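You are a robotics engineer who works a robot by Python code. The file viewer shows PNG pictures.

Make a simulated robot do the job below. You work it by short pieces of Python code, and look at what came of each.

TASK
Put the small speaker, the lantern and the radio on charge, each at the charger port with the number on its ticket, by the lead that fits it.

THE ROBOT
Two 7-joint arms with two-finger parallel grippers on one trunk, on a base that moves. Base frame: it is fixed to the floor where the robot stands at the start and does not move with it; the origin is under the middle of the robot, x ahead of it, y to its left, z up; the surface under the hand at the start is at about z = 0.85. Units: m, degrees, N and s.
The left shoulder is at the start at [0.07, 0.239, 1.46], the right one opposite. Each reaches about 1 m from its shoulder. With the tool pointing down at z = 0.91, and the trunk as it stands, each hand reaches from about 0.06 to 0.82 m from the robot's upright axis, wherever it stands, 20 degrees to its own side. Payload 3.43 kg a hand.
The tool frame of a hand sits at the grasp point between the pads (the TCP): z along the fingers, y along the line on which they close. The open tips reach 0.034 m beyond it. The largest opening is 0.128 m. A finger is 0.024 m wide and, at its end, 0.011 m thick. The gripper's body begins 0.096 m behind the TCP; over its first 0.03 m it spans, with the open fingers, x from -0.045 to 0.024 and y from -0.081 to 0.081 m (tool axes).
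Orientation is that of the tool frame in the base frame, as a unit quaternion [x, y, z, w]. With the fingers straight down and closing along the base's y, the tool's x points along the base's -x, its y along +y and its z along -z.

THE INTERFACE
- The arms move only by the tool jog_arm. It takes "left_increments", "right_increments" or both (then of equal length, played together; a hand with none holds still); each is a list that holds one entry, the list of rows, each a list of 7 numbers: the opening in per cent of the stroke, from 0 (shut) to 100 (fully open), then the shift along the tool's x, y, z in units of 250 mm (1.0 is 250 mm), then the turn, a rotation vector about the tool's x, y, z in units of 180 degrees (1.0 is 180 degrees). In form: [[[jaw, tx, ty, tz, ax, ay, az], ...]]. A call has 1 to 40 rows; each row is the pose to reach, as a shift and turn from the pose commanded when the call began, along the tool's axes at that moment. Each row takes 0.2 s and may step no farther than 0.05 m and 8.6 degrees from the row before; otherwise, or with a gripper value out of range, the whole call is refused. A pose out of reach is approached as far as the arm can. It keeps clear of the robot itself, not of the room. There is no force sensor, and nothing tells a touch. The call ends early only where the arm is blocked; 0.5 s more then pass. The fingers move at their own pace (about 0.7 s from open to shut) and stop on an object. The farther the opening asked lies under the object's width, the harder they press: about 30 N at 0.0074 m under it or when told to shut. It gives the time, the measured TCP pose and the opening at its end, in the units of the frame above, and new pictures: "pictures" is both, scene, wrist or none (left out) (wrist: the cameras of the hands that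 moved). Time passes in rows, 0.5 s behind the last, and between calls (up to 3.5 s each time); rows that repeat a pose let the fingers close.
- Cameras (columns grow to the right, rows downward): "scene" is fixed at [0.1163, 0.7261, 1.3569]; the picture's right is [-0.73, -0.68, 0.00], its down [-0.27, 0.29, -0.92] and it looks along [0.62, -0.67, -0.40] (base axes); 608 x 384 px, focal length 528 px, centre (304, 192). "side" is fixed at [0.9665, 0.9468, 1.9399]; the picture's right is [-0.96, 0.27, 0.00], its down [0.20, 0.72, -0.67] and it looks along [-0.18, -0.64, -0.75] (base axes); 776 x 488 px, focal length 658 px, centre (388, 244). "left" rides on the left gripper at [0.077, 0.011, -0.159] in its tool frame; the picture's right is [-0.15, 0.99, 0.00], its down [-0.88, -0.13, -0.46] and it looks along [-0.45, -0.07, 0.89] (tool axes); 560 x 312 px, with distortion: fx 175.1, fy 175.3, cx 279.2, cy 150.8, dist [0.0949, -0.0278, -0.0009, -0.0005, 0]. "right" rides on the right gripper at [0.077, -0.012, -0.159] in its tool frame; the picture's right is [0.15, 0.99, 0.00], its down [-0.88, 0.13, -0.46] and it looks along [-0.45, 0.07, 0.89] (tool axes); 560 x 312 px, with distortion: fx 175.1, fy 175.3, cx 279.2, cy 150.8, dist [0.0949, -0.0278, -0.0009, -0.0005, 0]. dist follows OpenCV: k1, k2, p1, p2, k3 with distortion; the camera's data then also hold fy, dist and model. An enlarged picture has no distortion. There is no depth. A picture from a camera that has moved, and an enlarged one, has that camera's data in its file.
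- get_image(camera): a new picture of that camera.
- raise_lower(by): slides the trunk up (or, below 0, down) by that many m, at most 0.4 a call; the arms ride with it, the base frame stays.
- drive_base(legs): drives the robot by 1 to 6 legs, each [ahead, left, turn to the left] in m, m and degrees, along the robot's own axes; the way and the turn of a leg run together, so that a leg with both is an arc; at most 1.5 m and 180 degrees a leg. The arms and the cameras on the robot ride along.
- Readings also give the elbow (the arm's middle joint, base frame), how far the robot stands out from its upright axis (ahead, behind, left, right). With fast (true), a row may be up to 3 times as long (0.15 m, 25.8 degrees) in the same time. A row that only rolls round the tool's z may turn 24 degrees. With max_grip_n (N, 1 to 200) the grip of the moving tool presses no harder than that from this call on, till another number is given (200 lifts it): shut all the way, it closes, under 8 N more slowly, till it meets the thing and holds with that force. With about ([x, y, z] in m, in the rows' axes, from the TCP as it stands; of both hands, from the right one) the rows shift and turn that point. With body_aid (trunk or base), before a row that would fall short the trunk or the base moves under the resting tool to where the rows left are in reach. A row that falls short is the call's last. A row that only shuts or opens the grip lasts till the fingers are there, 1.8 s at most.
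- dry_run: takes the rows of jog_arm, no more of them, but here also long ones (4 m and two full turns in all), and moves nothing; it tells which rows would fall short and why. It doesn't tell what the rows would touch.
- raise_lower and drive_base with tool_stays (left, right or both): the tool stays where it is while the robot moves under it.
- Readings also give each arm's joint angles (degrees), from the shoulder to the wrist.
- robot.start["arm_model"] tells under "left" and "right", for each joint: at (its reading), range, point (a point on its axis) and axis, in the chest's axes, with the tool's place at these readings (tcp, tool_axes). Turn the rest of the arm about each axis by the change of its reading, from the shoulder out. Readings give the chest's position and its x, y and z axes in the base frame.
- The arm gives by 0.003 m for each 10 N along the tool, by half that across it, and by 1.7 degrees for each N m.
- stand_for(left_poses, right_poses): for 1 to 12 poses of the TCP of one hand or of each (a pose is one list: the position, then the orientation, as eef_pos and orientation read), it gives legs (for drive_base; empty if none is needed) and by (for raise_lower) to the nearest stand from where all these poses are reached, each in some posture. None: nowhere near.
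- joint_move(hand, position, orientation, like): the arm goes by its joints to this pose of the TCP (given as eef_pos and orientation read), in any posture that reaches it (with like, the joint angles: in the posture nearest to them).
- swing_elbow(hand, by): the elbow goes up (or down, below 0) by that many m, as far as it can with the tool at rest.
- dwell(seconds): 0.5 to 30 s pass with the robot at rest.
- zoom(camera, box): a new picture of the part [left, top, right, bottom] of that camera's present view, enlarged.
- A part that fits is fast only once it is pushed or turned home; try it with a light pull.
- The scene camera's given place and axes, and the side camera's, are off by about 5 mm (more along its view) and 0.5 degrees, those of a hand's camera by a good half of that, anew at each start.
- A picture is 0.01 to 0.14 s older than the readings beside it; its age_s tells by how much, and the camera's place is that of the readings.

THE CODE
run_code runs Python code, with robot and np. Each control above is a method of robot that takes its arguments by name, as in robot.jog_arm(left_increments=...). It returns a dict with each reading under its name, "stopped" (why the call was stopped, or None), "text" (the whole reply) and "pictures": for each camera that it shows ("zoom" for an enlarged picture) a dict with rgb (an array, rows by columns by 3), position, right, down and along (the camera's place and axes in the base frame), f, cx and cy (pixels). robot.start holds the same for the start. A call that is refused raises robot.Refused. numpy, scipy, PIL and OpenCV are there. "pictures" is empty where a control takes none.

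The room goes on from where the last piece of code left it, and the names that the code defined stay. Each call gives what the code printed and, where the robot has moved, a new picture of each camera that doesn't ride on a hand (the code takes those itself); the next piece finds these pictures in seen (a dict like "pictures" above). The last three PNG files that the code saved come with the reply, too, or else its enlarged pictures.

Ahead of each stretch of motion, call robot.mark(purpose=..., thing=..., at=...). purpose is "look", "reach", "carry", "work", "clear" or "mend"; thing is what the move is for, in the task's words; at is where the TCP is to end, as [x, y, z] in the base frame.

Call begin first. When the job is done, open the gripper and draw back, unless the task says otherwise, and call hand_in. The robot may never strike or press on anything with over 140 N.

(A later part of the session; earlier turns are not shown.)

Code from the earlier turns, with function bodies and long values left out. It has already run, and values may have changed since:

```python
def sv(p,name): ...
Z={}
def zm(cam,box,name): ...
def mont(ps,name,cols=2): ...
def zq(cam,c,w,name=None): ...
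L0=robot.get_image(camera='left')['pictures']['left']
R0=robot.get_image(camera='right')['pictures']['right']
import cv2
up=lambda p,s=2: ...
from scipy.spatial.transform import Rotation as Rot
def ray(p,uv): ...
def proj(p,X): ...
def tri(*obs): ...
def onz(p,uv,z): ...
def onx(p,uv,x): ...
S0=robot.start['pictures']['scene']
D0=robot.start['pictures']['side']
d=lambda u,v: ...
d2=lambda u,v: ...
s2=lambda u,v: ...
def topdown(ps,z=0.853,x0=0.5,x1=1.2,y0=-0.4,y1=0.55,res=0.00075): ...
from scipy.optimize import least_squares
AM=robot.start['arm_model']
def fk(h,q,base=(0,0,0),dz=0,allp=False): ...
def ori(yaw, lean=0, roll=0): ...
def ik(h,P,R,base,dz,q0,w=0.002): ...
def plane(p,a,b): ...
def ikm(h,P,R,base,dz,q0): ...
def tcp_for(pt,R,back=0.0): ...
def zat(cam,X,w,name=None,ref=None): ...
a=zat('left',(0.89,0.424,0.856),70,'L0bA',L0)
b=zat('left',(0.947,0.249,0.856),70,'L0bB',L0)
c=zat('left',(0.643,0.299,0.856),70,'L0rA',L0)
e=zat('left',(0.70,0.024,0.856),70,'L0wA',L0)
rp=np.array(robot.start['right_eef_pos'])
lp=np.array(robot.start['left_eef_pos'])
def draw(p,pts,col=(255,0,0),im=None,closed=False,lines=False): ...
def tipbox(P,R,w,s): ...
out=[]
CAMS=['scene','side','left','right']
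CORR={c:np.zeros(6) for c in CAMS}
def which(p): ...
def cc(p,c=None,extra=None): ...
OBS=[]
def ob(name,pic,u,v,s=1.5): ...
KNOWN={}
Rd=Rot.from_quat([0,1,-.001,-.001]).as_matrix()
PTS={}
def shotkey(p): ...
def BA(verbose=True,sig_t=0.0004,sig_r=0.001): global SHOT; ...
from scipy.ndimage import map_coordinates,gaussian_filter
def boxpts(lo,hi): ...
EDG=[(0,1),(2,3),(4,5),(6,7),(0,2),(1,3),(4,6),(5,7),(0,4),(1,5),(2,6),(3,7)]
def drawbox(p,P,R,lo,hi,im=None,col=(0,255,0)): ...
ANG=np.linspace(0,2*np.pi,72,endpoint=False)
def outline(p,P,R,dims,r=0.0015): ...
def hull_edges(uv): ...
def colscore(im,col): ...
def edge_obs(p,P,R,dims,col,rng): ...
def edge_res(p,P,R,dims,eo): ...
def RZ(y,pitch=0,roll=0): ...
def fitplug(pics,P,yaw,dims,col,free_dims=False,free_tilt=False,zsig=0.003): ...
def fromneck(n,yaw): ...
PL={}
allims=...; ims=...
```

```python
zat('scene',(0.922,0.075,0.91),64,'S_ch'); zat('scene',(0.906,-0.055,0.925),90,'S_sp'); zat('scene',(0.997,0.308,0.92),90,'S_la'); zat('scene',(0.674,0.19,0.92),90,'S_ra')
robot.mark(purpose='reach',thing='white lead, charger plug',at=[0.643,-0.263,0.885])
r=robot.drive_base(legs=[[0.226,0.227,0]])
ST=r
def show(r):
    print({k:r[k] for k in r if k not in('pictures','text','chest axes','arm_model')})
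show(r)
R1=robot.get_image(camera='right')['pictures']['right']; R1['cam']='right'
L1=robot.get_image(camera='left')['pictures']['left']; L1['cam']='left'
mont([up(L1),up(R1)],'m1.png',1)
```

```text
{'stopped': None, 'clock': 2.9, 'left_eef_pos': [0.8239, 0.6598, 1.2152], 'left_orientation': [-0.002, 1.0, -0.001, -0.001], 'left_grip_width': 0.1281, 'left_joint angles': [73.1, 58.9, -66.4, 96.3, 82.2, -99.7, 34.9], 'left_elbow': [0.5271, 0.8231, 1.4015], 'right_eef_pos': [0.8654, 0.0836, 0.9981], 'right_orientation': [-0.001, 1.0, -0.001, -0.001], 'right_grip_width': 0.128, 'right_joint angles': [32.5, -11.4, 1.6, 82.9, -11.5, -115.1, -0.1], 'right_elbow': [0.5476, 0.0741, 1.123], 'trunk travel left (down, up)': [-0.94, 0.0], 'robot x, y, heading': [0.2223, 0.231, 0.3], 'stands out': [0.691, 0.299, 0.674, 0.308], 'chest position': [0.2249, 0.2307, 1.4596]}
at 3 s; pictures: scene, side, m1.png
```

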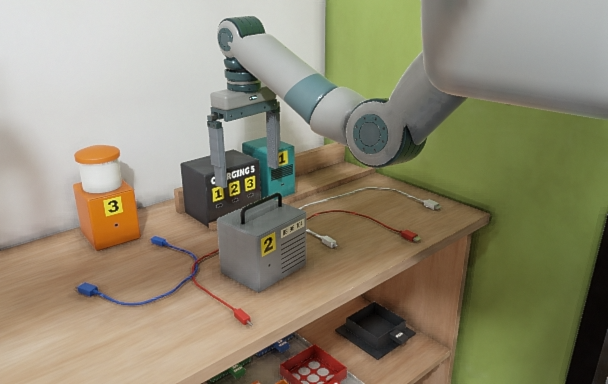

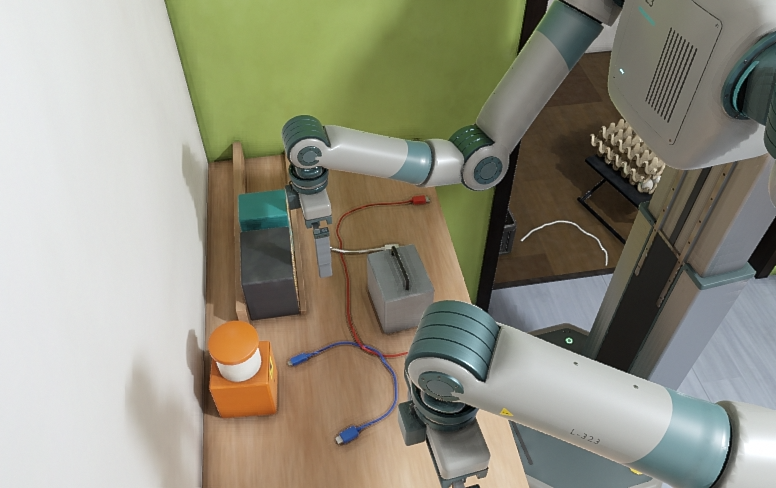

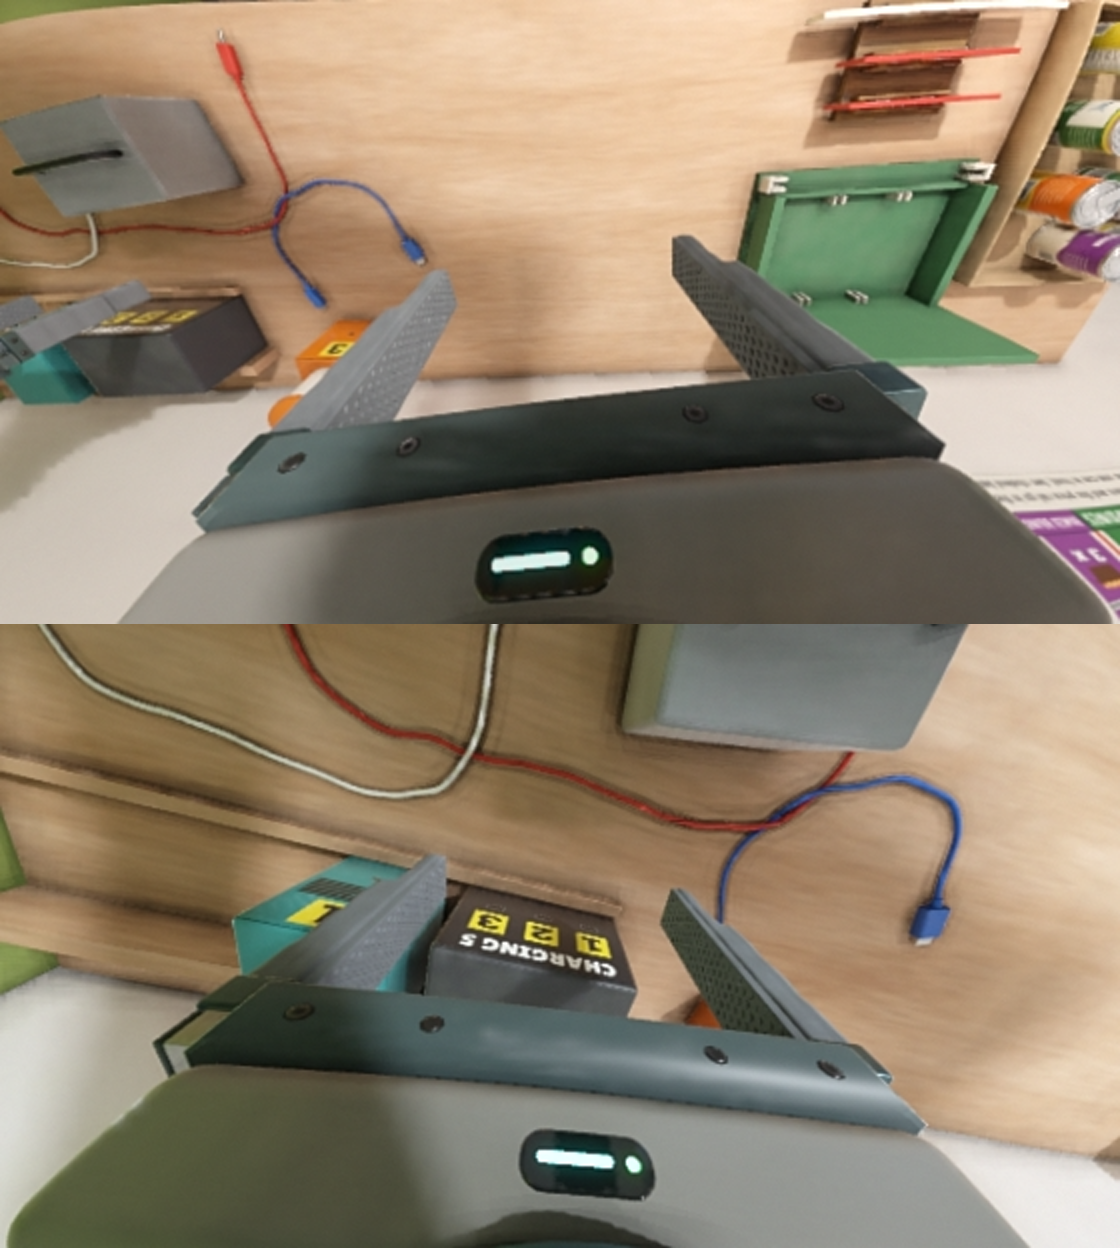

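```python
print(R1['position'],L1['position'],R1['right'],R1['along'])
def hz(cam,X,w,name,ref):
    p=zat(cam,X,w,name,cc(ref)); p['cam']=cam; return p
a=hz('right',(0.921,0.075,0.915),90,'R1ch',R1); b=hz('right',(0.906,-0.055,0.915),90,'R1sp',R1); c=hz('right',(0.885,0.425,0.856),70,'R1bA',R1)
mont([up(a),up(b)],'m1.png',1)
mont([up(Z['S_ch']),up(Z['S_sp'])],'m2.png',1)
e=hz('left',(0.885,0.425,0.856),70,'L1bA',L1); f=hz('left',(0.945,0.25,0.856),70,'L1bB',L1); g=hz('left',(0.997,0.308,0.915),70,'L1la',L1);h=hz('left',(0.64,0.3,0.856),70,'L1rA',L1);i=hz('left',(0.921,0.075,0.915),70,'L1ch',L1)
mont([c,e,f,g,h,i],'m3.png')
```

```text
[0.7886 0.0696 1.1567] [0.7481 0.6726 1.3734] [-0.1488  0.9888 -0.001 ] [ 0.4484  0.0666 -0.8913]
at 3 s; pictures: m1.png, m2.png, m3.png
```

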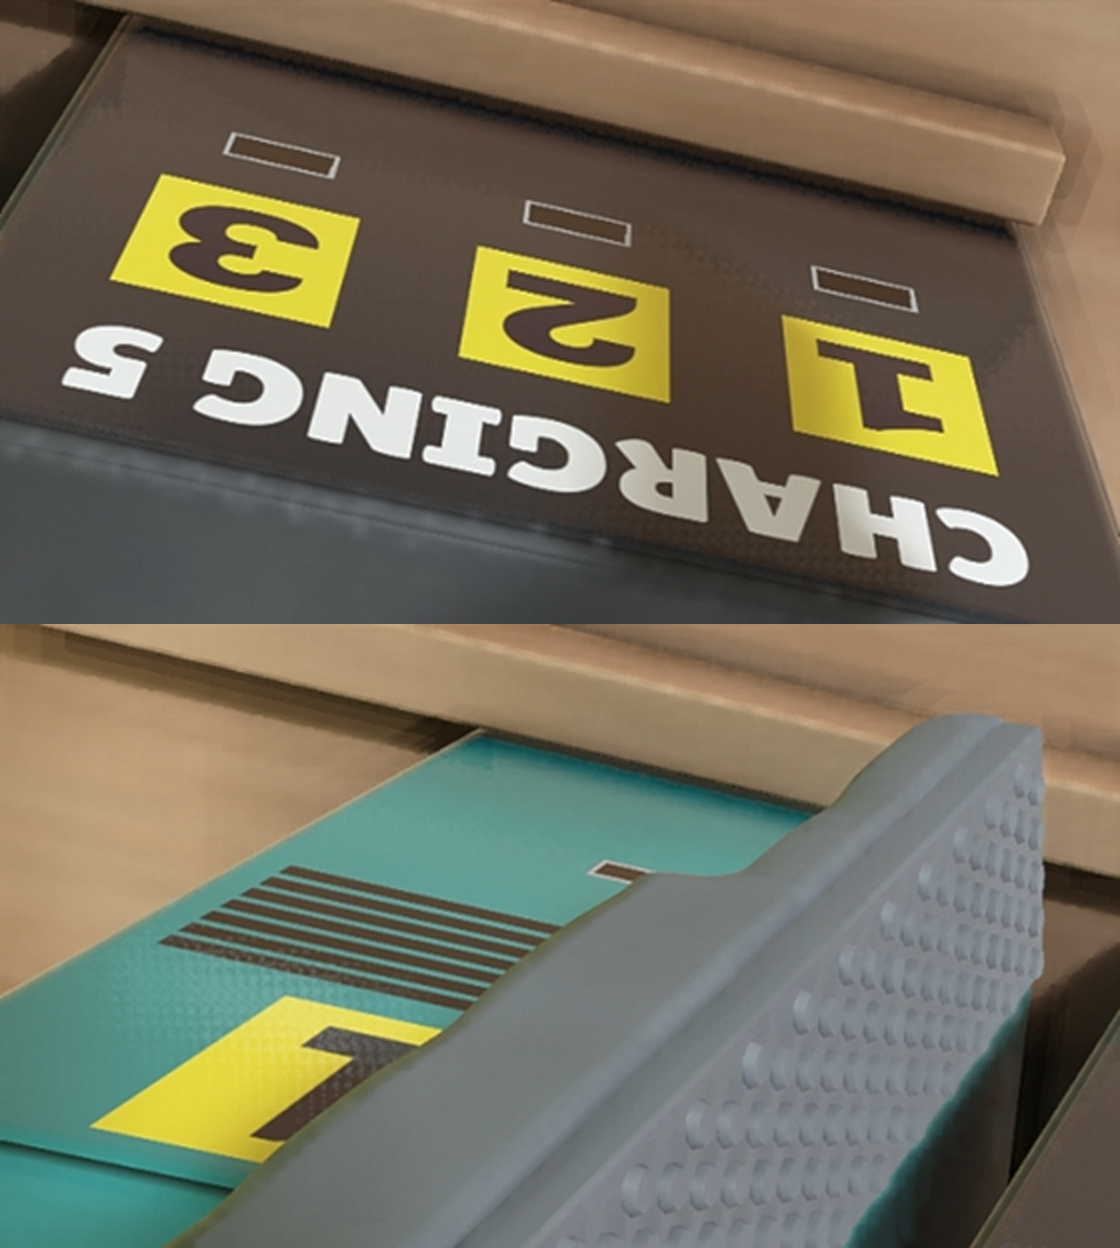

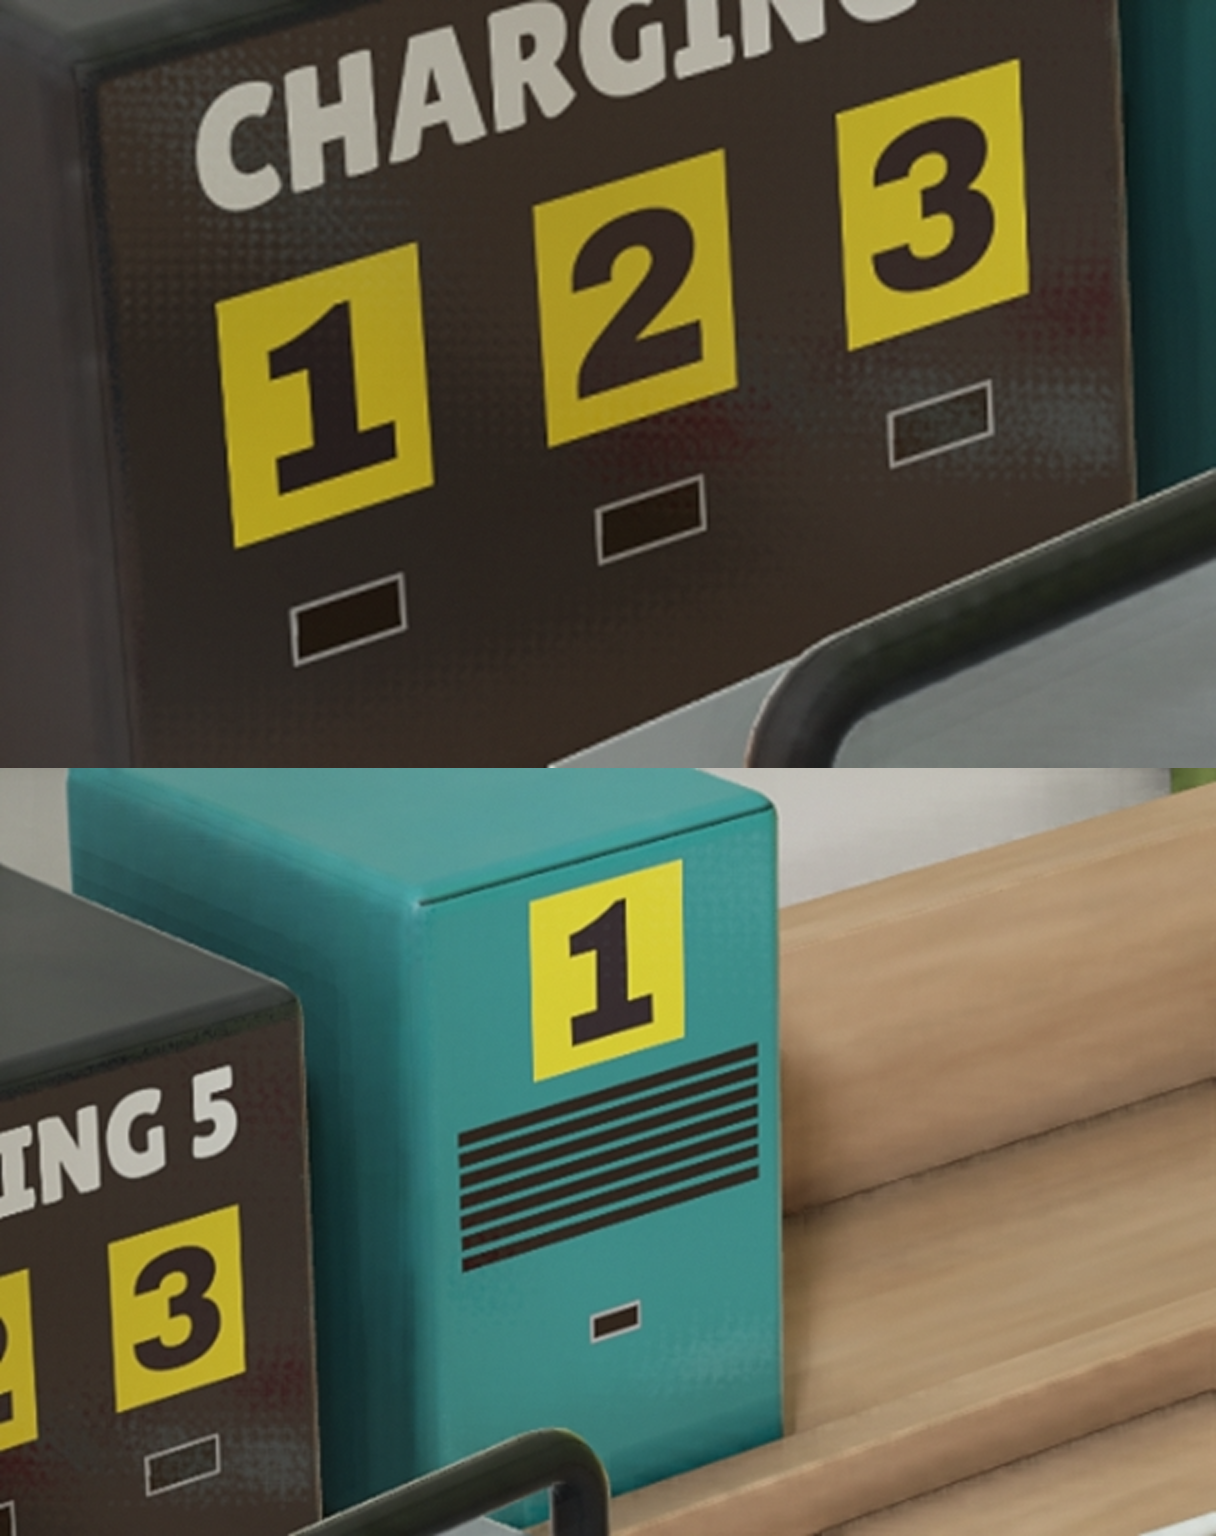

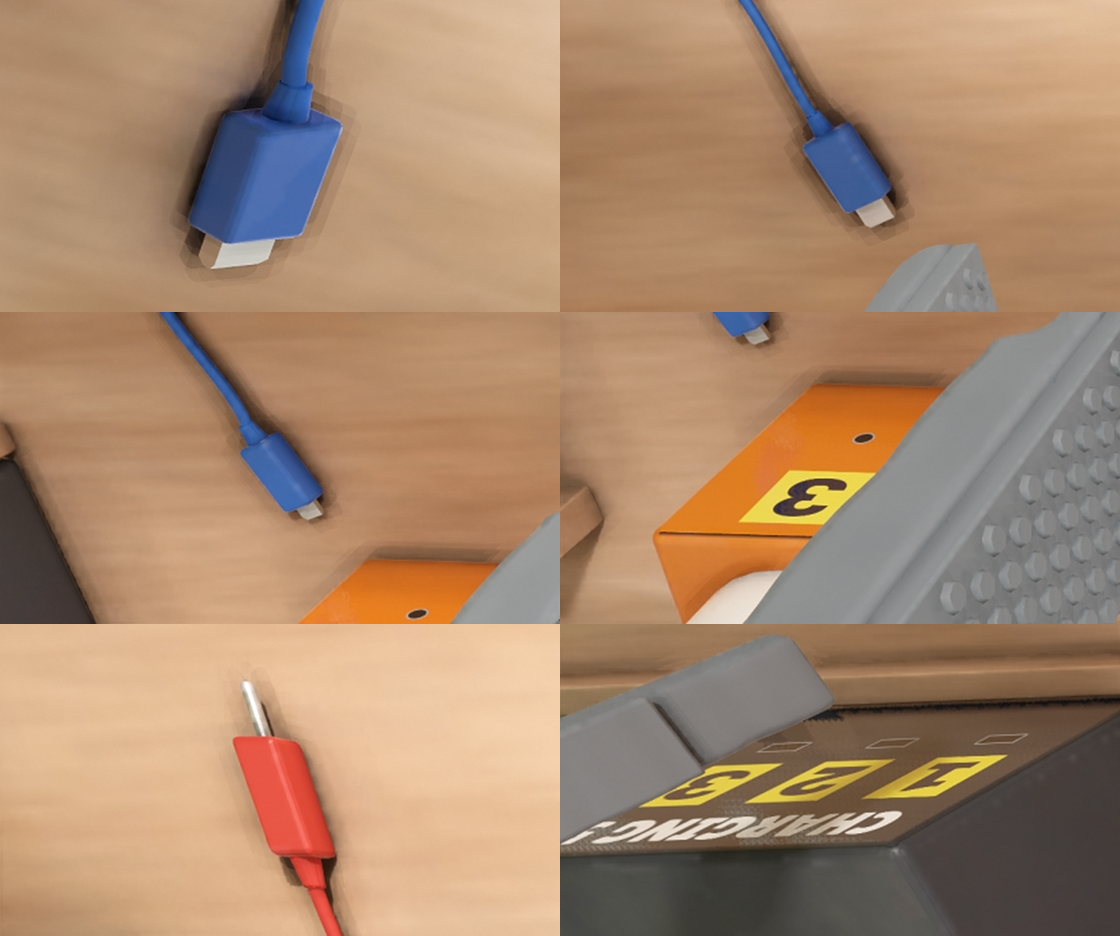

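```python
def ob2(name,pic,u,v,ox=0,oy=0,s=1.2): ob(name,pic,(u-ox)/2-.25,(v-oy)/2-.25,s)
for n,a,b in [('T1TL',(215,302),(998,475)),('T1TR',(416,241),(795,433)),('T1BR',(434,485),(782,316)),('T1BL',(235,549),(969,356)),
('T2TL',(532,207),(670,402)),('T2TR',(724,148),(458,357)),('T2BR',(738,386),(480,246)),('T2BL',(549,447),(670,288)),
('T3TL',(835,115),(330,328)),('T3TR',(1019,59),(110,279)),('T3BR',(1030,292),(162,174)),('T3BL',(849,351),(359,218)),
('P1',(348,619),(864,289)),('P2',(651,520),(578,223)),('P3',(940,424),(282,155))]:
    ob2(n,'S_ch',*a); ob2(n,'R1ch',*b)
for n,u,v in [('P1',1001,739),('P2',891,743),('P3',785,747),('T1BL',1007,755),('T1TL',942,794),('T1TR',863,798)]: ob(n,'L1ch',u-560,v-624)
for n,a,b in [('sTR',(682,859),(90,1127)),('sBR',(685,1036),(286,996)),('sgT',(758,1043),(158,942)),('sgB',(759,1177),(291,866)),('ssBR',(640,1325),(603,860))]:
    ob2(n,'S_sp',*a,oy=768); ob2(n,'R1sp',*b,oy=624)
ob('bAn','R1bA',295,85,2.5); ob('bAn','L1bA',814-560,116); ob('bBn','L1bB',247,427-312); ob('lsock','L1la',864-560,438-312); ob('rAt','L1rA',247,683-624); ob('rAn','L1rA',315,886-624)
for n in BA(sig_t=0.001,sig_r=0.0015): print(n,PTS[n])
print({k:(v*1000).round(1) for k,v in SHOT.items()})
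A=np.array([PTS[k] for k in PTS if k[0] in 'TP']); c=np.polyfit(A[:,1],A[:,0],1); print('charger yaw',-np.degrees(np.arctan(c[0])),np.std(A[:,0]-np.polyval(c,A[:,1])))
```

```text
scene [-0.6 -0.3 -3.1] [-0.08 -0.05 -0.04]
side [0.7 0.5 2.3] [ 0.06  0.05 -0.1 ]
left [-3.6 -0.6  3.1] [-0.04  0.03  0.09]
right [ 1.4  1.5 -0.7] [-0.2  -0.07  0.07]
rms 0.5334361672433744 bad [('T1TL', 'L1ch', array([-4.7,  1.4]))]
P1 [0.9211 0.1174 0.8948]
P2 [0.9168 0.0777 0.895 ]
P3 [0.9128 0.038  0.895 ]
T1BL [0.9226 0.1307 0.9073]
T1BR [0.9202 0.1053 0.9072]
T1TL [0.923  0.1309 0.9357]
T1TR [0.9203 0.1056 0.9362]
T2BL [0.9184 0.0904 0.9074]
T2BR [0.9157 0.0654 0.9076]
T2TL [0.9185 0.0905 0.9362]
T2TR [0.916  0.0652 0.9363]
T3BL [0.9144 0.0498 0.9073]
T3BR [0.9117 0.0248 0.9076]
T3TL [0.9144 0.0502 0.9363]
T3TR [0.9117 0.0249 0.9363]
bAn [0.8671 0.4201 0.8544]
bBn [0.924  0.2469 0.8551]
lsock [0.9978 0.308  0.8938]
rAn [0.6651 0.2969 0.8554]
rAt [0.6144 0.3041 0.8552]
rBn [ 0.6184 -0.1035  0.8565]
rsock [0.6734 0.2105 0.8944]
sBR [ 0.9022 -0.0672  0.9423]
sTR [ 0.9022 -0.0671  0.9736]
sgB [ 0.9007 -0.0832  0.9128]
sgT [ 0.9006 -0.0832  0.9371]
ssBR [ 0.9031 -0.0567  0.8929]
wAn [0.7212 0.0225 0.8557]
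wAt [0.675  0.0314 0.8558]
wBn [ 0.662  -0.2664  0.8566]
wBt [ 0.6156 -0.2575  0.8569]
{('left', np.float64(0.5291), np.float64(0.4431), np.float64(1.3739)): array([ 0.6, -0.3, -0.2,  0.3, -0.4, -0.4]), ('left', np.float64(0.7481), np.float64(0.6726), np.float64(1.3734)): array([-0.6, -0. ,  0. , -0.2,  0.3,  0.3]), ('right', np.float64(0.5688), np.float64(-0.1596), np.float64(1.1571)): array([ 0.5, -0.5,  0.2,  0.2, -0.6, -0.7]), ('right', np.float64(0.7886), np.float64(0.0696), np.float64(1.1567)): array([-0.4,  0.7, -0.1, -0.2,  0.3,  0.6])}
charger yaw -5.986835477894621 0.00017691745595418184
at 3 s; pictures: none, as the robot has not moved
```

```python
SC=cc(S0); DC=cc(D0)
a=zat('scene',(1.06,-0.38,1.0),120,'S_cor'); b=zat('side',(1.06,-0.38,1.05),260,'D_cor')
c=zq('scene',(570,310),76,'S_door'); e=zq('side',(510,150),300,'D_door')
mont([a,b,c,e],'m1.png')
rp1=np.array([0.8655,0.083,0.9985])
a=zat('scene',rp1+[0,0,0.12],110,'S_body'); b=zat('side',rp1+[0,0,0.12],150,'D_body')
ims=[]
for p in(a,b):
    im=drawbox(cc(p),rp1,Rd,(-.02,-.0635,-.112),(.02,.0635,-.096))
    ims.append(im)
mont([cv2.resize(i,None,fx=1.5,fy=1.5) for i in ims],'m2.png',1)
```

```text
at 3 s; pictures: m1.png, m2.png
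```

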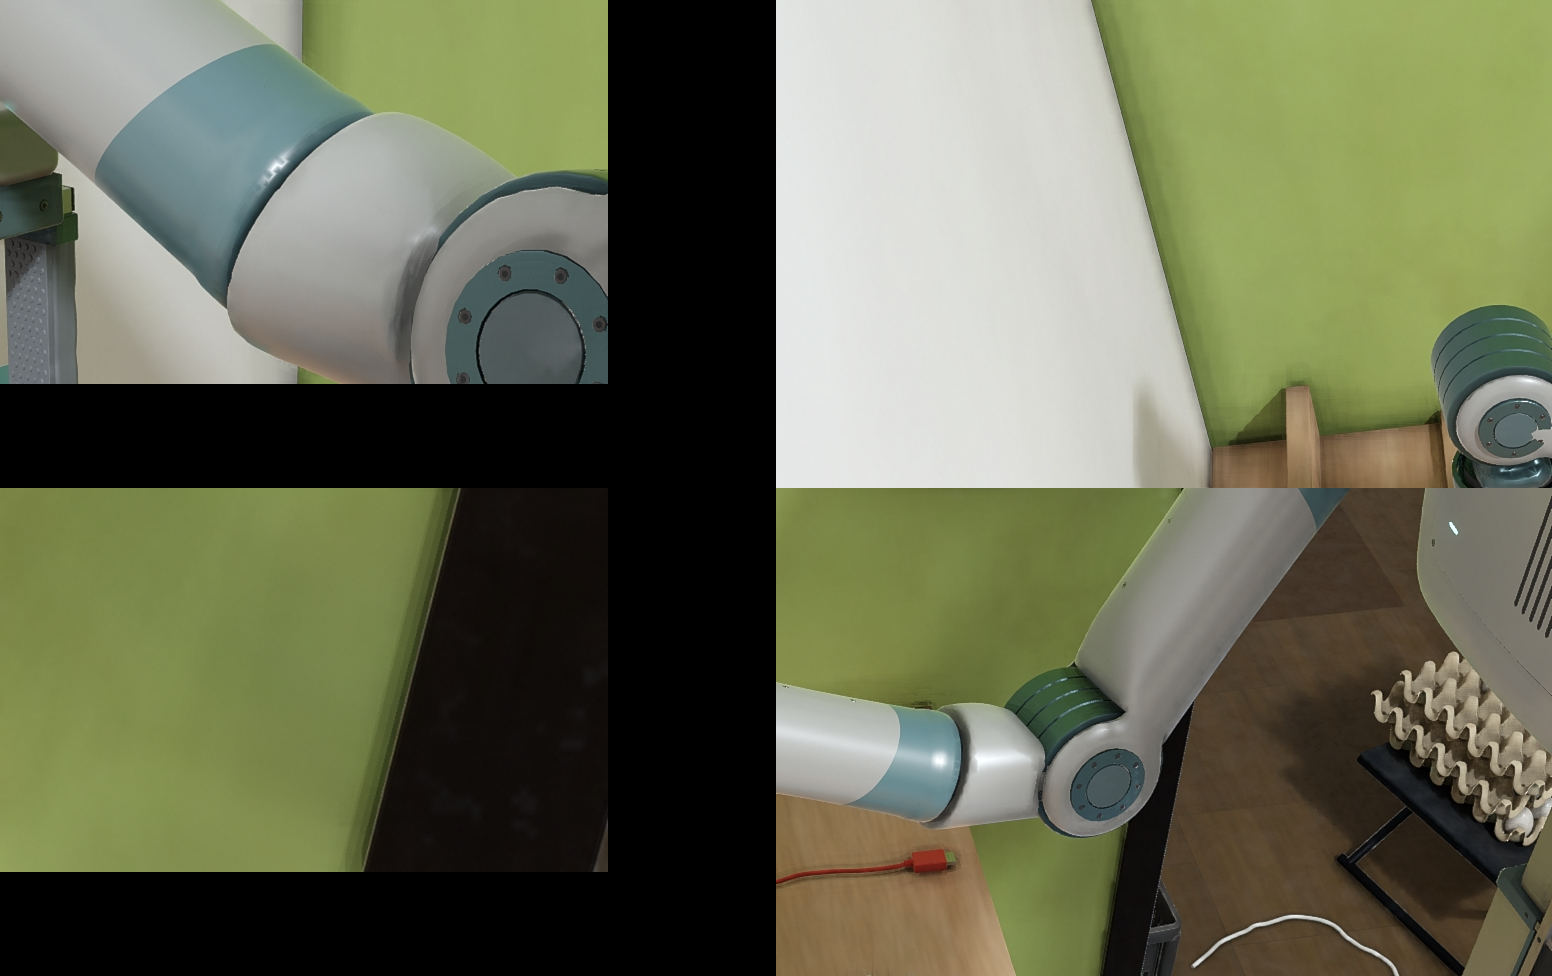

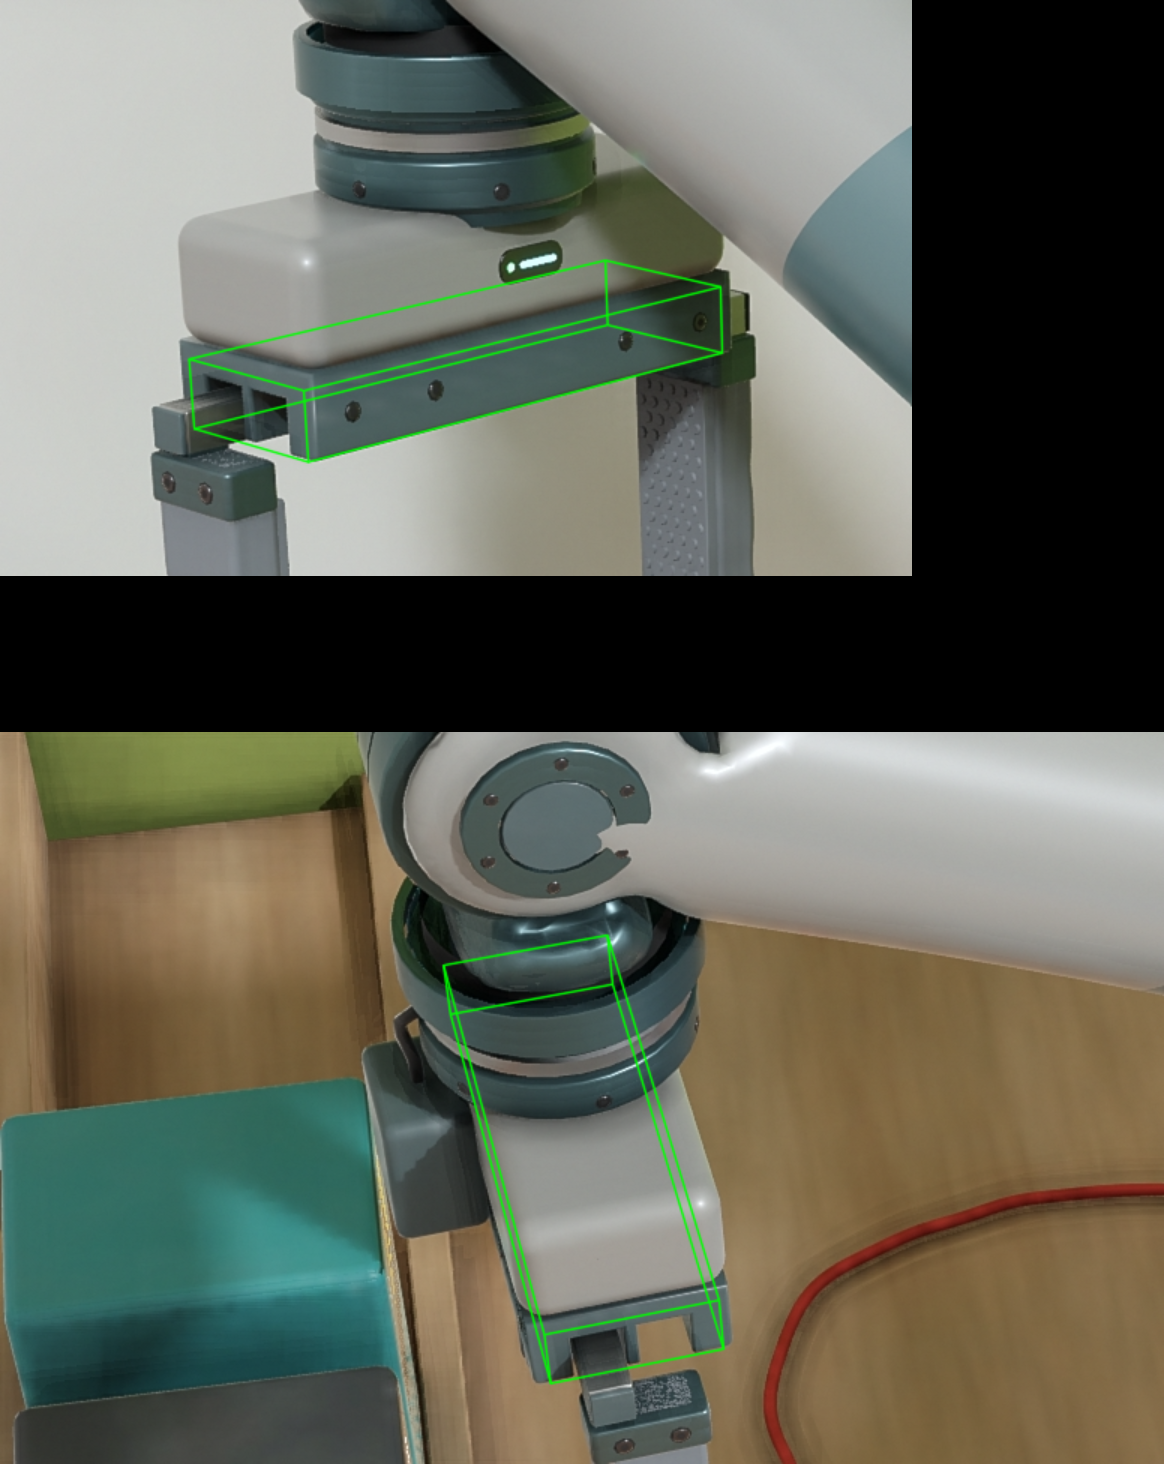

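```python
n1,o1=plane(cc(Z['S_cor']),(302,20),(297,378)); n2,o2=plane(cc(Z['D_cor']),(1091-776,0),(1211-776,440))
for z in (0.9,1.1): print('corner',np.linalg.solve(np.array([n1,n2,[0,0,1]]),[n1@o1,n2@o2,z]))
n1,o1=plane(cc(Z['S_door']),(458,2),(361,380)); n2,o2=plane(cc(Z['D_door']),(1126-776,830-488),(1101-776,972-488))
print('door',np.linalg.solve(np.array([n1,n2,[0,0,1]]),[n1@o1,n2@o2,0.6]))
print('table edge',[onz(cc(R0),uv,0.85) for uv in[(165,50),(168,110)]],[onz(cc(Z['wBd']),uv,0.85) for uv in[(0,642-488),(706,568-488)]])
from scipy.interpolate import PchipInterpolator
CMD={'right':[np.array([0.8655,0.0825,0.9988]),Rot.from_quat([-0.001,1,-.001,-.001]).as_matrix(),100.],
     'left':[np.array([0.8248,0.6605,1.2148]),Rot.from_quat([-0.001,1,-.001,-.001]).as_matrix(),100.]}
EUL={'right':np.array([0.,0,0]),'left':np.array([0.,0,0])}
TIP=0.034
def jw(w): return float(np.clip(w/0.128*100,0,100))
def W(tip,e,w): return np.r_[tip,e,w]   # fingertip centre, (yaw,lean,roll), opening in m
def cur(h):
    P,R,j=CMD[h]; return np.r_[P+R[:,2]*TIP,EUL[h],j/100*0.128]
def topose(w):
    R=ori(*w[3:6]); return w[:3]-R[:,2]*TIP,R,jw(w[6])
def path(h,wps,step=0.035,astep=8.0,n=None,ease=True):
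    Wp=np.array([cur(h)]+list(wps))
    seg=[max(np.linalg.norm(topose(b)[0]-topose(a)[0])/step,np.linalg.norm(b[3:6]-a[3:6])/astep,0.3) for a,b in zip(Wp[:-1],Wp[1:])]
    t=np.r_[0,np.cumsum(seg)]; f=PchipInterpolator(t,Wp)
    tt=np.linspace(0,t[-1],600); ww=f(tt); PP=np.array([topose(w)[0] for w in ww])
    c=np.maximum(np.linalg.norm(np.diff(PP,axis=0),axis=1)/step,np.linalg.norm(np.diff(ww[:,3:6],axis=0),axis=1)/astep)+1e-6
    s=np.r_[0,np.cumsum(c)]; N=int(np.ceil(s[-1]))
    if ease and N>=2:
        M=N+1 if n is None else n
        wt=np.ones(M); wt[0]=0.6; wt[-1]=0.45
    else:
        M=max(N,1) if n is None else n; wt=np.ones(M)
    u=np.cumsum(wt)/wt.sum()*s[-1]
    return list(f(np.interp(u,s,tt)))
def torows(h,ws):
    P0,R0_,_=CMD[h]; rows=[]; prev=np.zeros(3)
    for w in ws:
        P,R,j=topose(w); rv=Rot.from_matrix(R0_.T@R).as_rotvec(); a=np.linalg.norm(rv)
        if a>1e-6:
            alt=rv*(1-2*np.pi/a)
            if np.linalg.norm(alt-prev)<np.linalg.norm(rv-prev): rv=alt
        prev=rv
        rows.append([j]+list(R0_.T@(P-P0)/0.25)+list(rv/np.pi))
    return [[[float(x) for x in r] for r in rows]]
LOG=[]
def go(right=None,left=None,dry=False,**kw):
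    a={}; d={h:list(w) for h,w in(('right',right),('left',left)) if w is not None}
    n=max(len(w) for w in d.values())
    for h in d:
        d[h]=d[h]+[d[h][-1]]*(n-len(d[h])); a[h+'_increments']=torows(h,d[h])
    if dry:
        r=robot.dry_run(**a); print(n,'rows:',r['text']); return r
    r=robot.jog_arm(**a,**kw)
    global ST; ST=r
    print(n,'rows; stopped:',r['stopped'],'clock',r['clock'],'trunk',r['trunk travel left (down, up)'])
    for h in d:
        P,R,j=topose(d[h][-1]); CMD[h]=[P,R,j]; EUL[h]=d[h][-1][3:6].copy()
        e=np.array(r[h+'_eef_pos'])-P; ea=np.degrees(Rot.from_matrix(Rot.from_quat(r[h+'_orientation']).as_matrix()@R.T).as_rotvec())
        LOG.append((h,P,e,ea))
        print(h,'cmd',P,'err mm',(e*1000).round(1),'deg',ea.round(2),'grip',r[h+'_grip_width'],'q',r[h+'_joint angles'],'elbow',r[h+'_elbow'])
    if r['stopped']: print(r['text'])
    return r
def grasp_pt(x,back=0.019): return x[:3]-back*RZ(x[3])[:,0]
g=grasp_pt(PL['wB']); print(g)
e_wB=np.array([169.1-360,0,3.])
hov=np.r_[g[:2],0.852]-ori(*e_wB)[:,2]*0.035
wp=[W((0.80,0.0,0.968),(-50,0,0),0.04),W((0.68,-0.19,0.94),(-150,0,2),0.036),W(hov,e_wB,0.036)]
pw=path('right',wp)
r=go(right=pw+[W(np.r_[g[:2],0.852],e_wB,0.036)],dry=True)
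```

```text
corner [ 1.0613 -0.3766  0.9   ]
corner [ 1.0624 -0.3773  1.1   ]
door [ 0.2993 -0.2948  0.6   ]
table edge [array([ 0.5862, -0.3254,  0.85  ]), array([ 0.6763, -0.3353,  0.85  ])] [array([ 0.7375, -0.3409,  0.85  ]), array([ 0.5259, -0.3179,  0.85  ])]
[ 0.6435 -0.2632  0.8568]
26 rows: right hand would fall short: row 2, 3, 4, 5, 6, 7, 8, 9, 10, 11, 12, 13, 14, 15, 16, 17, 18, 19, 20, 21, 22, 23, 24, 25, 26 (row 2: the arm would meet the robot's body; short by 0.013 m and 6.0 degrees; another posture of the arm reaches the last pose; with body_aid the robot looks for a place from which the rows are in reach)
at 3 s; pictures: scene, side
```

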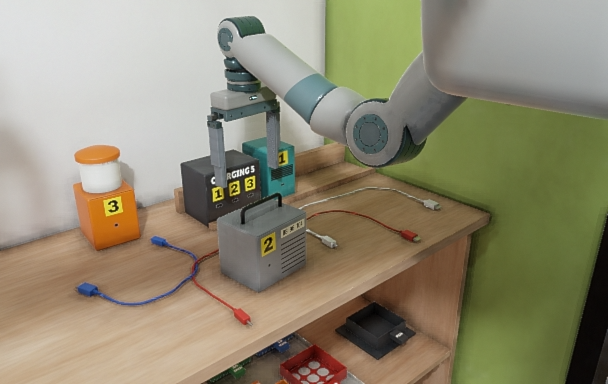

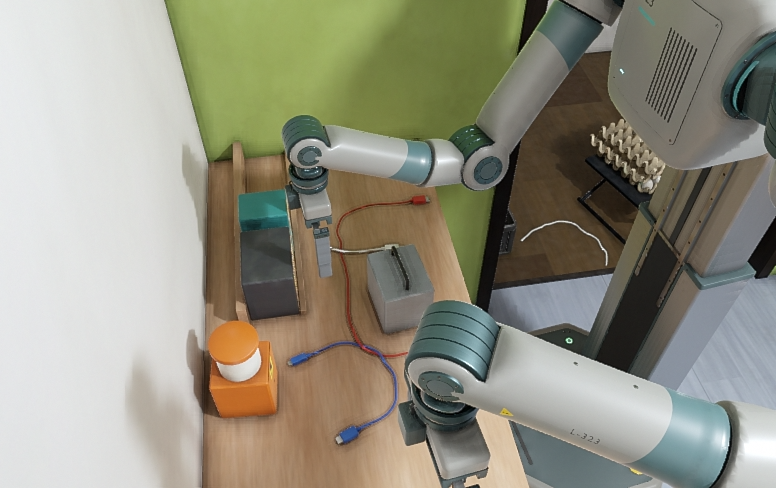

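```python
BASE=(0.2195,0.229,0.3)
def swivel_scan(h,w,q7,dz=0,base=None,vals=(-60,-45,-30,-15,0,15,30,45,60)):
    base=base or BASE
    P,R,_=topose(w); rg=np.array(AM[h]['range'])
    for q3 in vals:
        def f(q):
            p,T=fk(h,np.r_[q[:2],q3,q[2:]],base,dz); return np.r_[(p-P)*100,Rot.from_matrix(T@R.T).as_rotvec()*30]
        r=least_squares(f,[20,0,100,0,-100,q7]); q=np.r_[r.x[:2],q3,r.x[2:]]
        print(q.round(0),'err %.1f'%np.linalg.norm(r.fun),'elbow',fk(h,q,base,dz,True)[2][3].round(3))
swivel_scan('right',W(np.r_[g[:2],0.852],e_wB,0.036),150,vals=(-15,0,15,30,45,60,75))
def dr(h,wps,**k):
    r=robot.dry_run(**{h+'_increments':torows(h,wps)}); print(r['text'][:400])
dr('right',[W((0.85,-0.1,0.90),(0,0,0),0.036)]+[W((0.85,-0.1,0.90),(-a,0,0),0.036) for a in range(15,181,15)])
dr('right',[W((0.7,-0.2,0.90),(0,0,0),0.036)]+[W((0.7,-0.2,0.90),(-a,0,0),0.036) for a in range(15,181,15)])
dr('right',[W((0.7,-0.2,0.86),(0,0,0),0.036)]+[W((0.7,-0.2,0.86),(-a,0,0),0.036) for a in range(15,181,15)])
```

```text
[ -1.  49. -15. 100.  44. -86. 209.] err 0.0 elbow [ 0.322 -0.329  1.173]
[ -3.  37.   0. 100.  34. -96. 197.] err 0.0 elbow [ 0.309 -0.268  1.116]
[  -1.   22.   15.  100.   19. -105.  180.] err 0.0 elbow [ 0.32  -0.181  1.066]
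[   5.    8.   30.  100.    2. -108.  161.] err 0.0 elbow [ 0.36  -0.088  1.042]
[  14.   -3.   45.  100.  -15. -106.  143.] err 0.0 elbow [ 0.418 -0.011  1.049]
[  24.  -11.   60.  100.  -28. -100.  128.] err 0.0 elbow [0.48  0.042 1.077]
[ 35. -15.  75. 100. -39. -92. 116.] err 0.0 elbow [0.54  0.072 1.119]
every row is in reach
right hand would fall short: row 1, 2, 3, 4, 5, 6, 7, 8, 9, 10, 11, 12, 13 (row 1: the arm would meet the robot's body; short by 0.29 m and 0.0 degrees; another posture of the arm reaches the last pose; with body_aid the robot looks for a place from which the rows are in reach)
every row is in reach
at 3 s; pictures: scene, side
```

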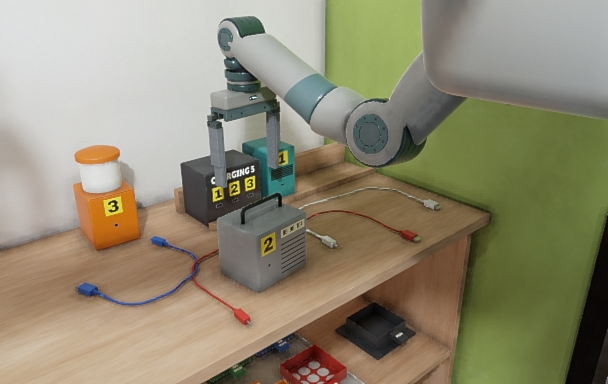

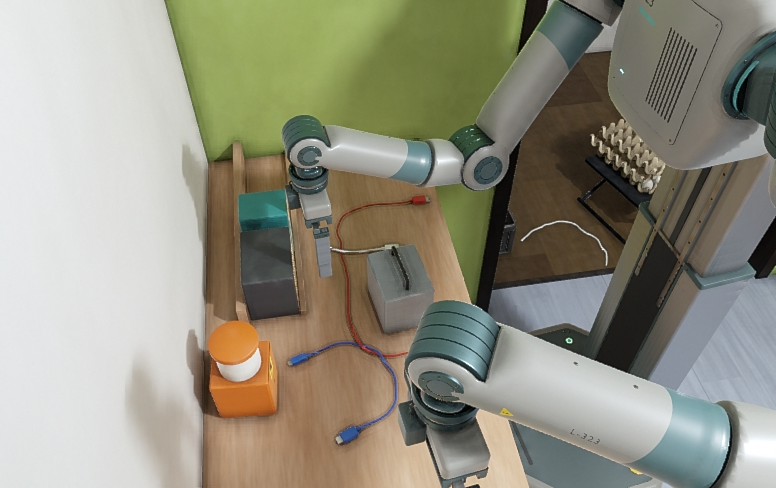

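```python
e_wB=np.array([169.1-360,0,3.5])
gz=np.r_[g[:2],0.8525]
hov=gz-ori(*e_wB)[:,2]*0.024
wp=[W((0.85,0.03,0.915),(-5,0,0),0.06),W((0.80,-0.09,0.885),(-60,0,0),0.036),W((0.70,-0.21,0.88),(-150,0,2),0.036),W(hov,e_wB,0.036)]
pw=path('right',wp)
nrm=RZ(-6)[:,0]
pre=PTS['P3']-nrm*0.045
back=[W(gz,e_wB,0.036),W(hov,e_wB,0.036),W((0.68,-0.23,0.882),(-165,0,3),0),W((0.74,-0.17,0.89),(-110,0,0),0),W((0.81,-0.06,0.895),(-50,0,0),0),W(pre,(-6,0,0),0)]
print(len(pw)); dr('right',pw+back)
```

```text
27
every row is in reach
at 3 s; pictures: scene, side
```

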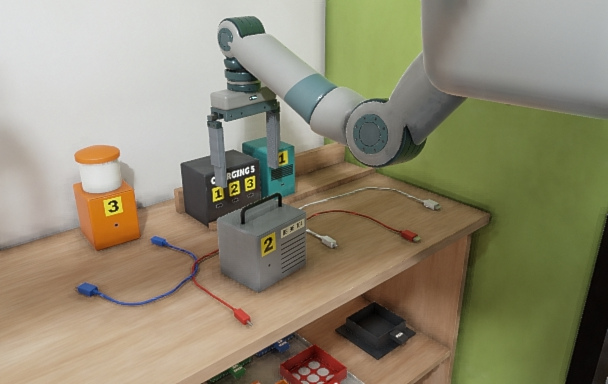

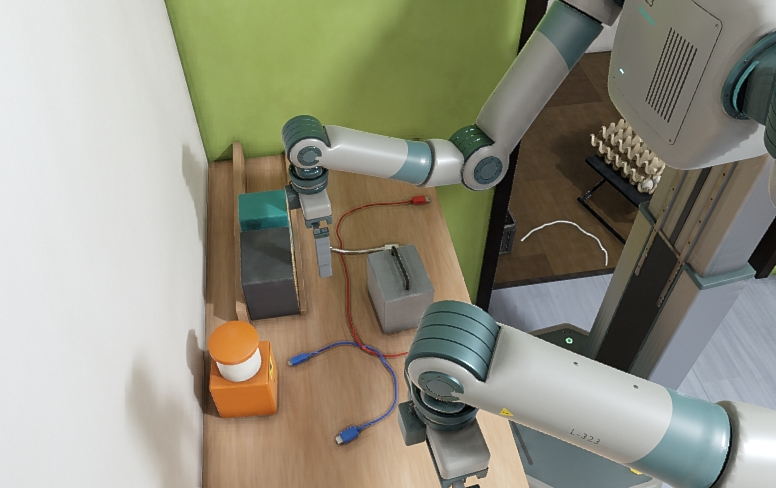

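```python
robot.mark(purpose='reach',thing='white lead, charger plug',at=list(topose(W(gz,e_wB,0))[0]))
r=go(right=pw)
def hp(h):
    p=robot.get_image(camera=h)['pictures'][h]; p['cam']=h; return p
R2=hp('right')
a=hz('right',gz+[0,0,0.005],110,'R2wB',R2); b=zat('scene',gz+[0,0,0.02],90,'S2wB'); c=zat('side',gz+[0,0,0.02],110,'D2wB')
x,ims=fitplug(['R2wB'],PL['wB'][:3],PL['wB'][3],(.03,.018,.012),'w',zsig=0.0003)
def fingers(p,h,im=None,w=None):
    P,R,j=CMD[h]; w=ST[h+'_grip_width'] if w is None else w
    for s in(1,-1): im=draw(p,tipbox(P,R,w,s),im=im,lines=True,closed=True)
    return im
mont([fingers(cc(a),'right',ims[0]),fingers(cc(b),'right'),fingers(cc(c),'right'),R2['rgb']],'m1.png')
```

```text
27 rows; stopped: None clock 9.3 trunk [-0.94, 0.0]
right cmd [ 0.6442 -0.2598  0.9104] err mm [ 0.2 -1.2  1.3] deg [ 0.15 -0.11  0.11] grip 0.0369 q [29.7, -13.0, 65.6, 103.8, -34.6, -100.3, 120.6] elbow [0.5117, 0.0557, 1.0966]
P [ 0.6237 -0.2609  0.8563] yaw 169.2 dims [30. 18. 12.] tilt [-0.  0.] med res 0.27 [61]
at 9 s; pictures: scene, side, m1.png
```

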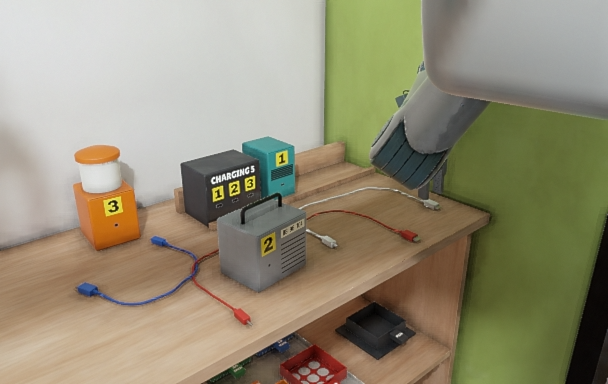

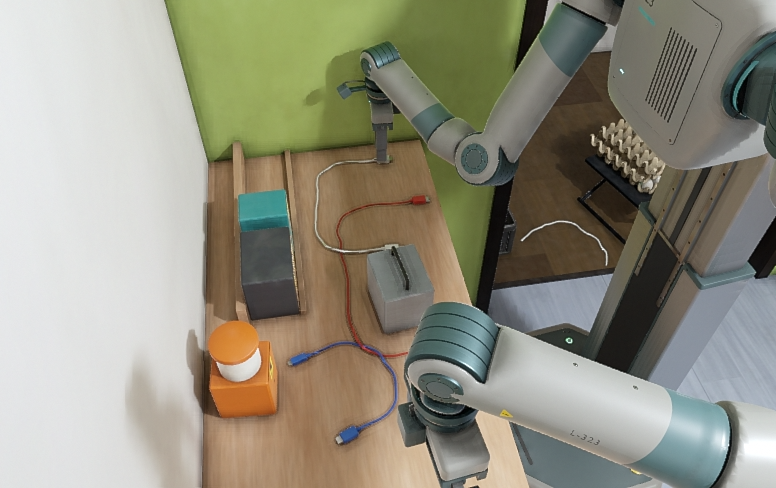

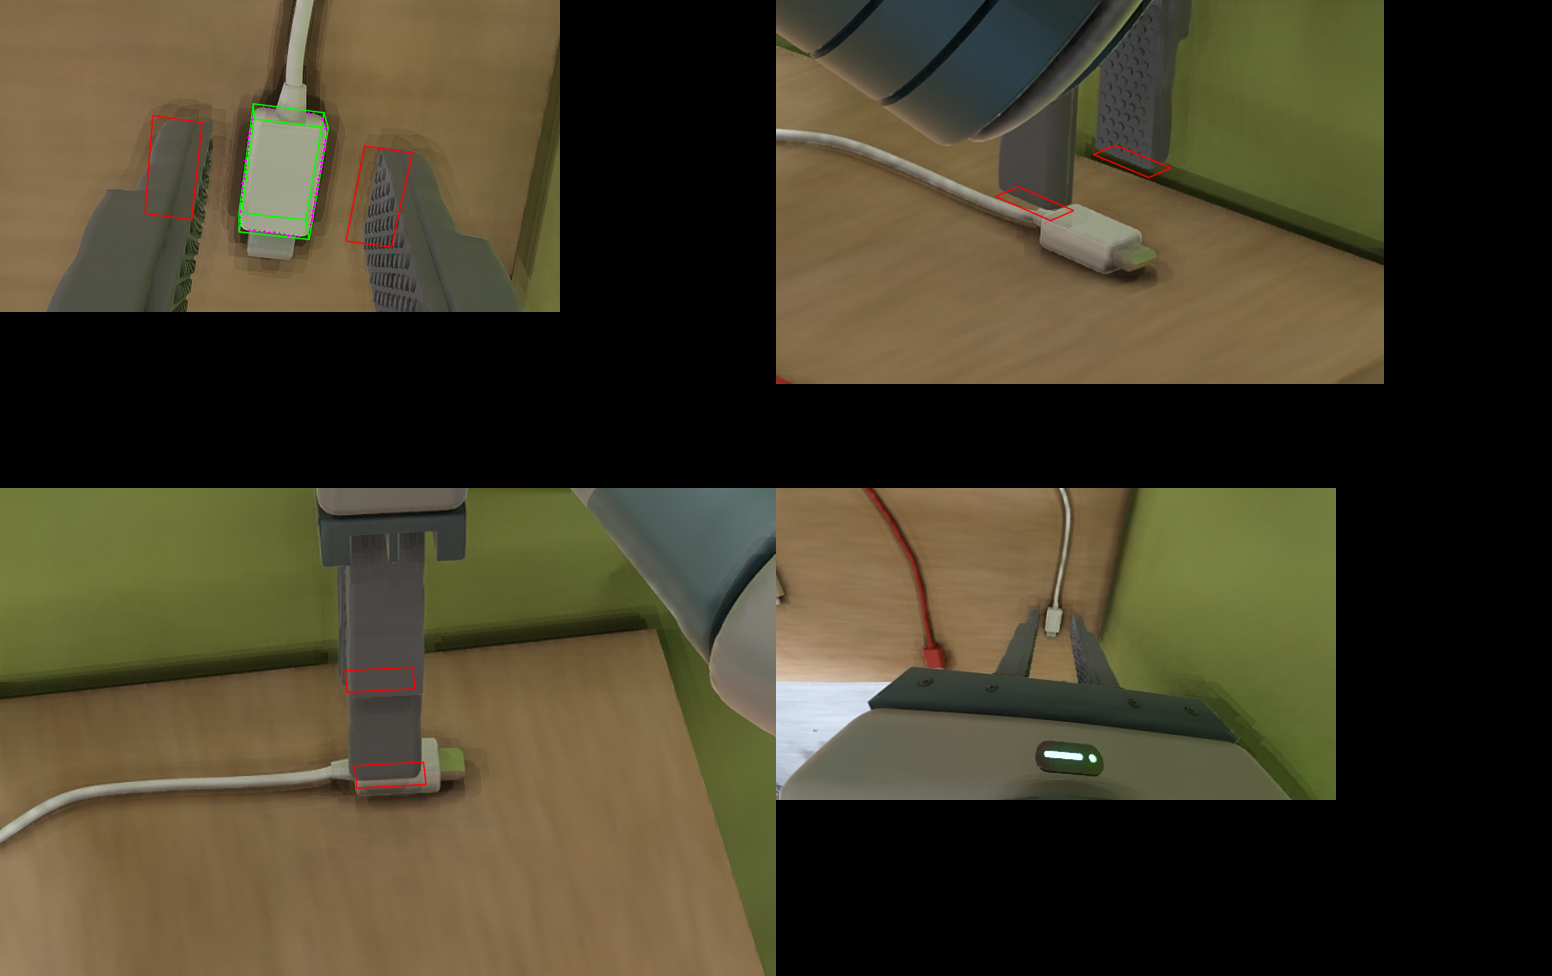

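```python
gz=np.r_[g[:2]+[-0.0007,0],0.8515]
pw=path('right',[W(gz,e_wB,0.03)],step=0.012)
r=go(right=pw+[W(gz,e_wB,0)])
R3=hp('right')
a=hz('right',gz+[-0.005,0,0.005],94,'R3wB',R3); b=zat('scene',gz+[0,0,0.01],80,'S3wB'); c=zat('side',gz+[0,0,0.01],100,'D3wB')
mont([up(a),fingers(cc(b),'right'),fingers(cc(c),'right')],'m1.png',1)
```

```text
5 rows; stopped: None clock 11.0 trunk [-0.94, 0.0]
right cmd [ 0.6432 -0.2612  0.8854] err mm [ 0.7 -0.2  1.9] deg [0.07 0.24 0.1 ] grip 0.0169 q [28.8, -13.0, 66.5, 100.7, -33.7, -96.9, 121.7] elbow [0.5062, 0.0577, 1.0947]
at 11 s; pictures: scene, side, m1.png
```

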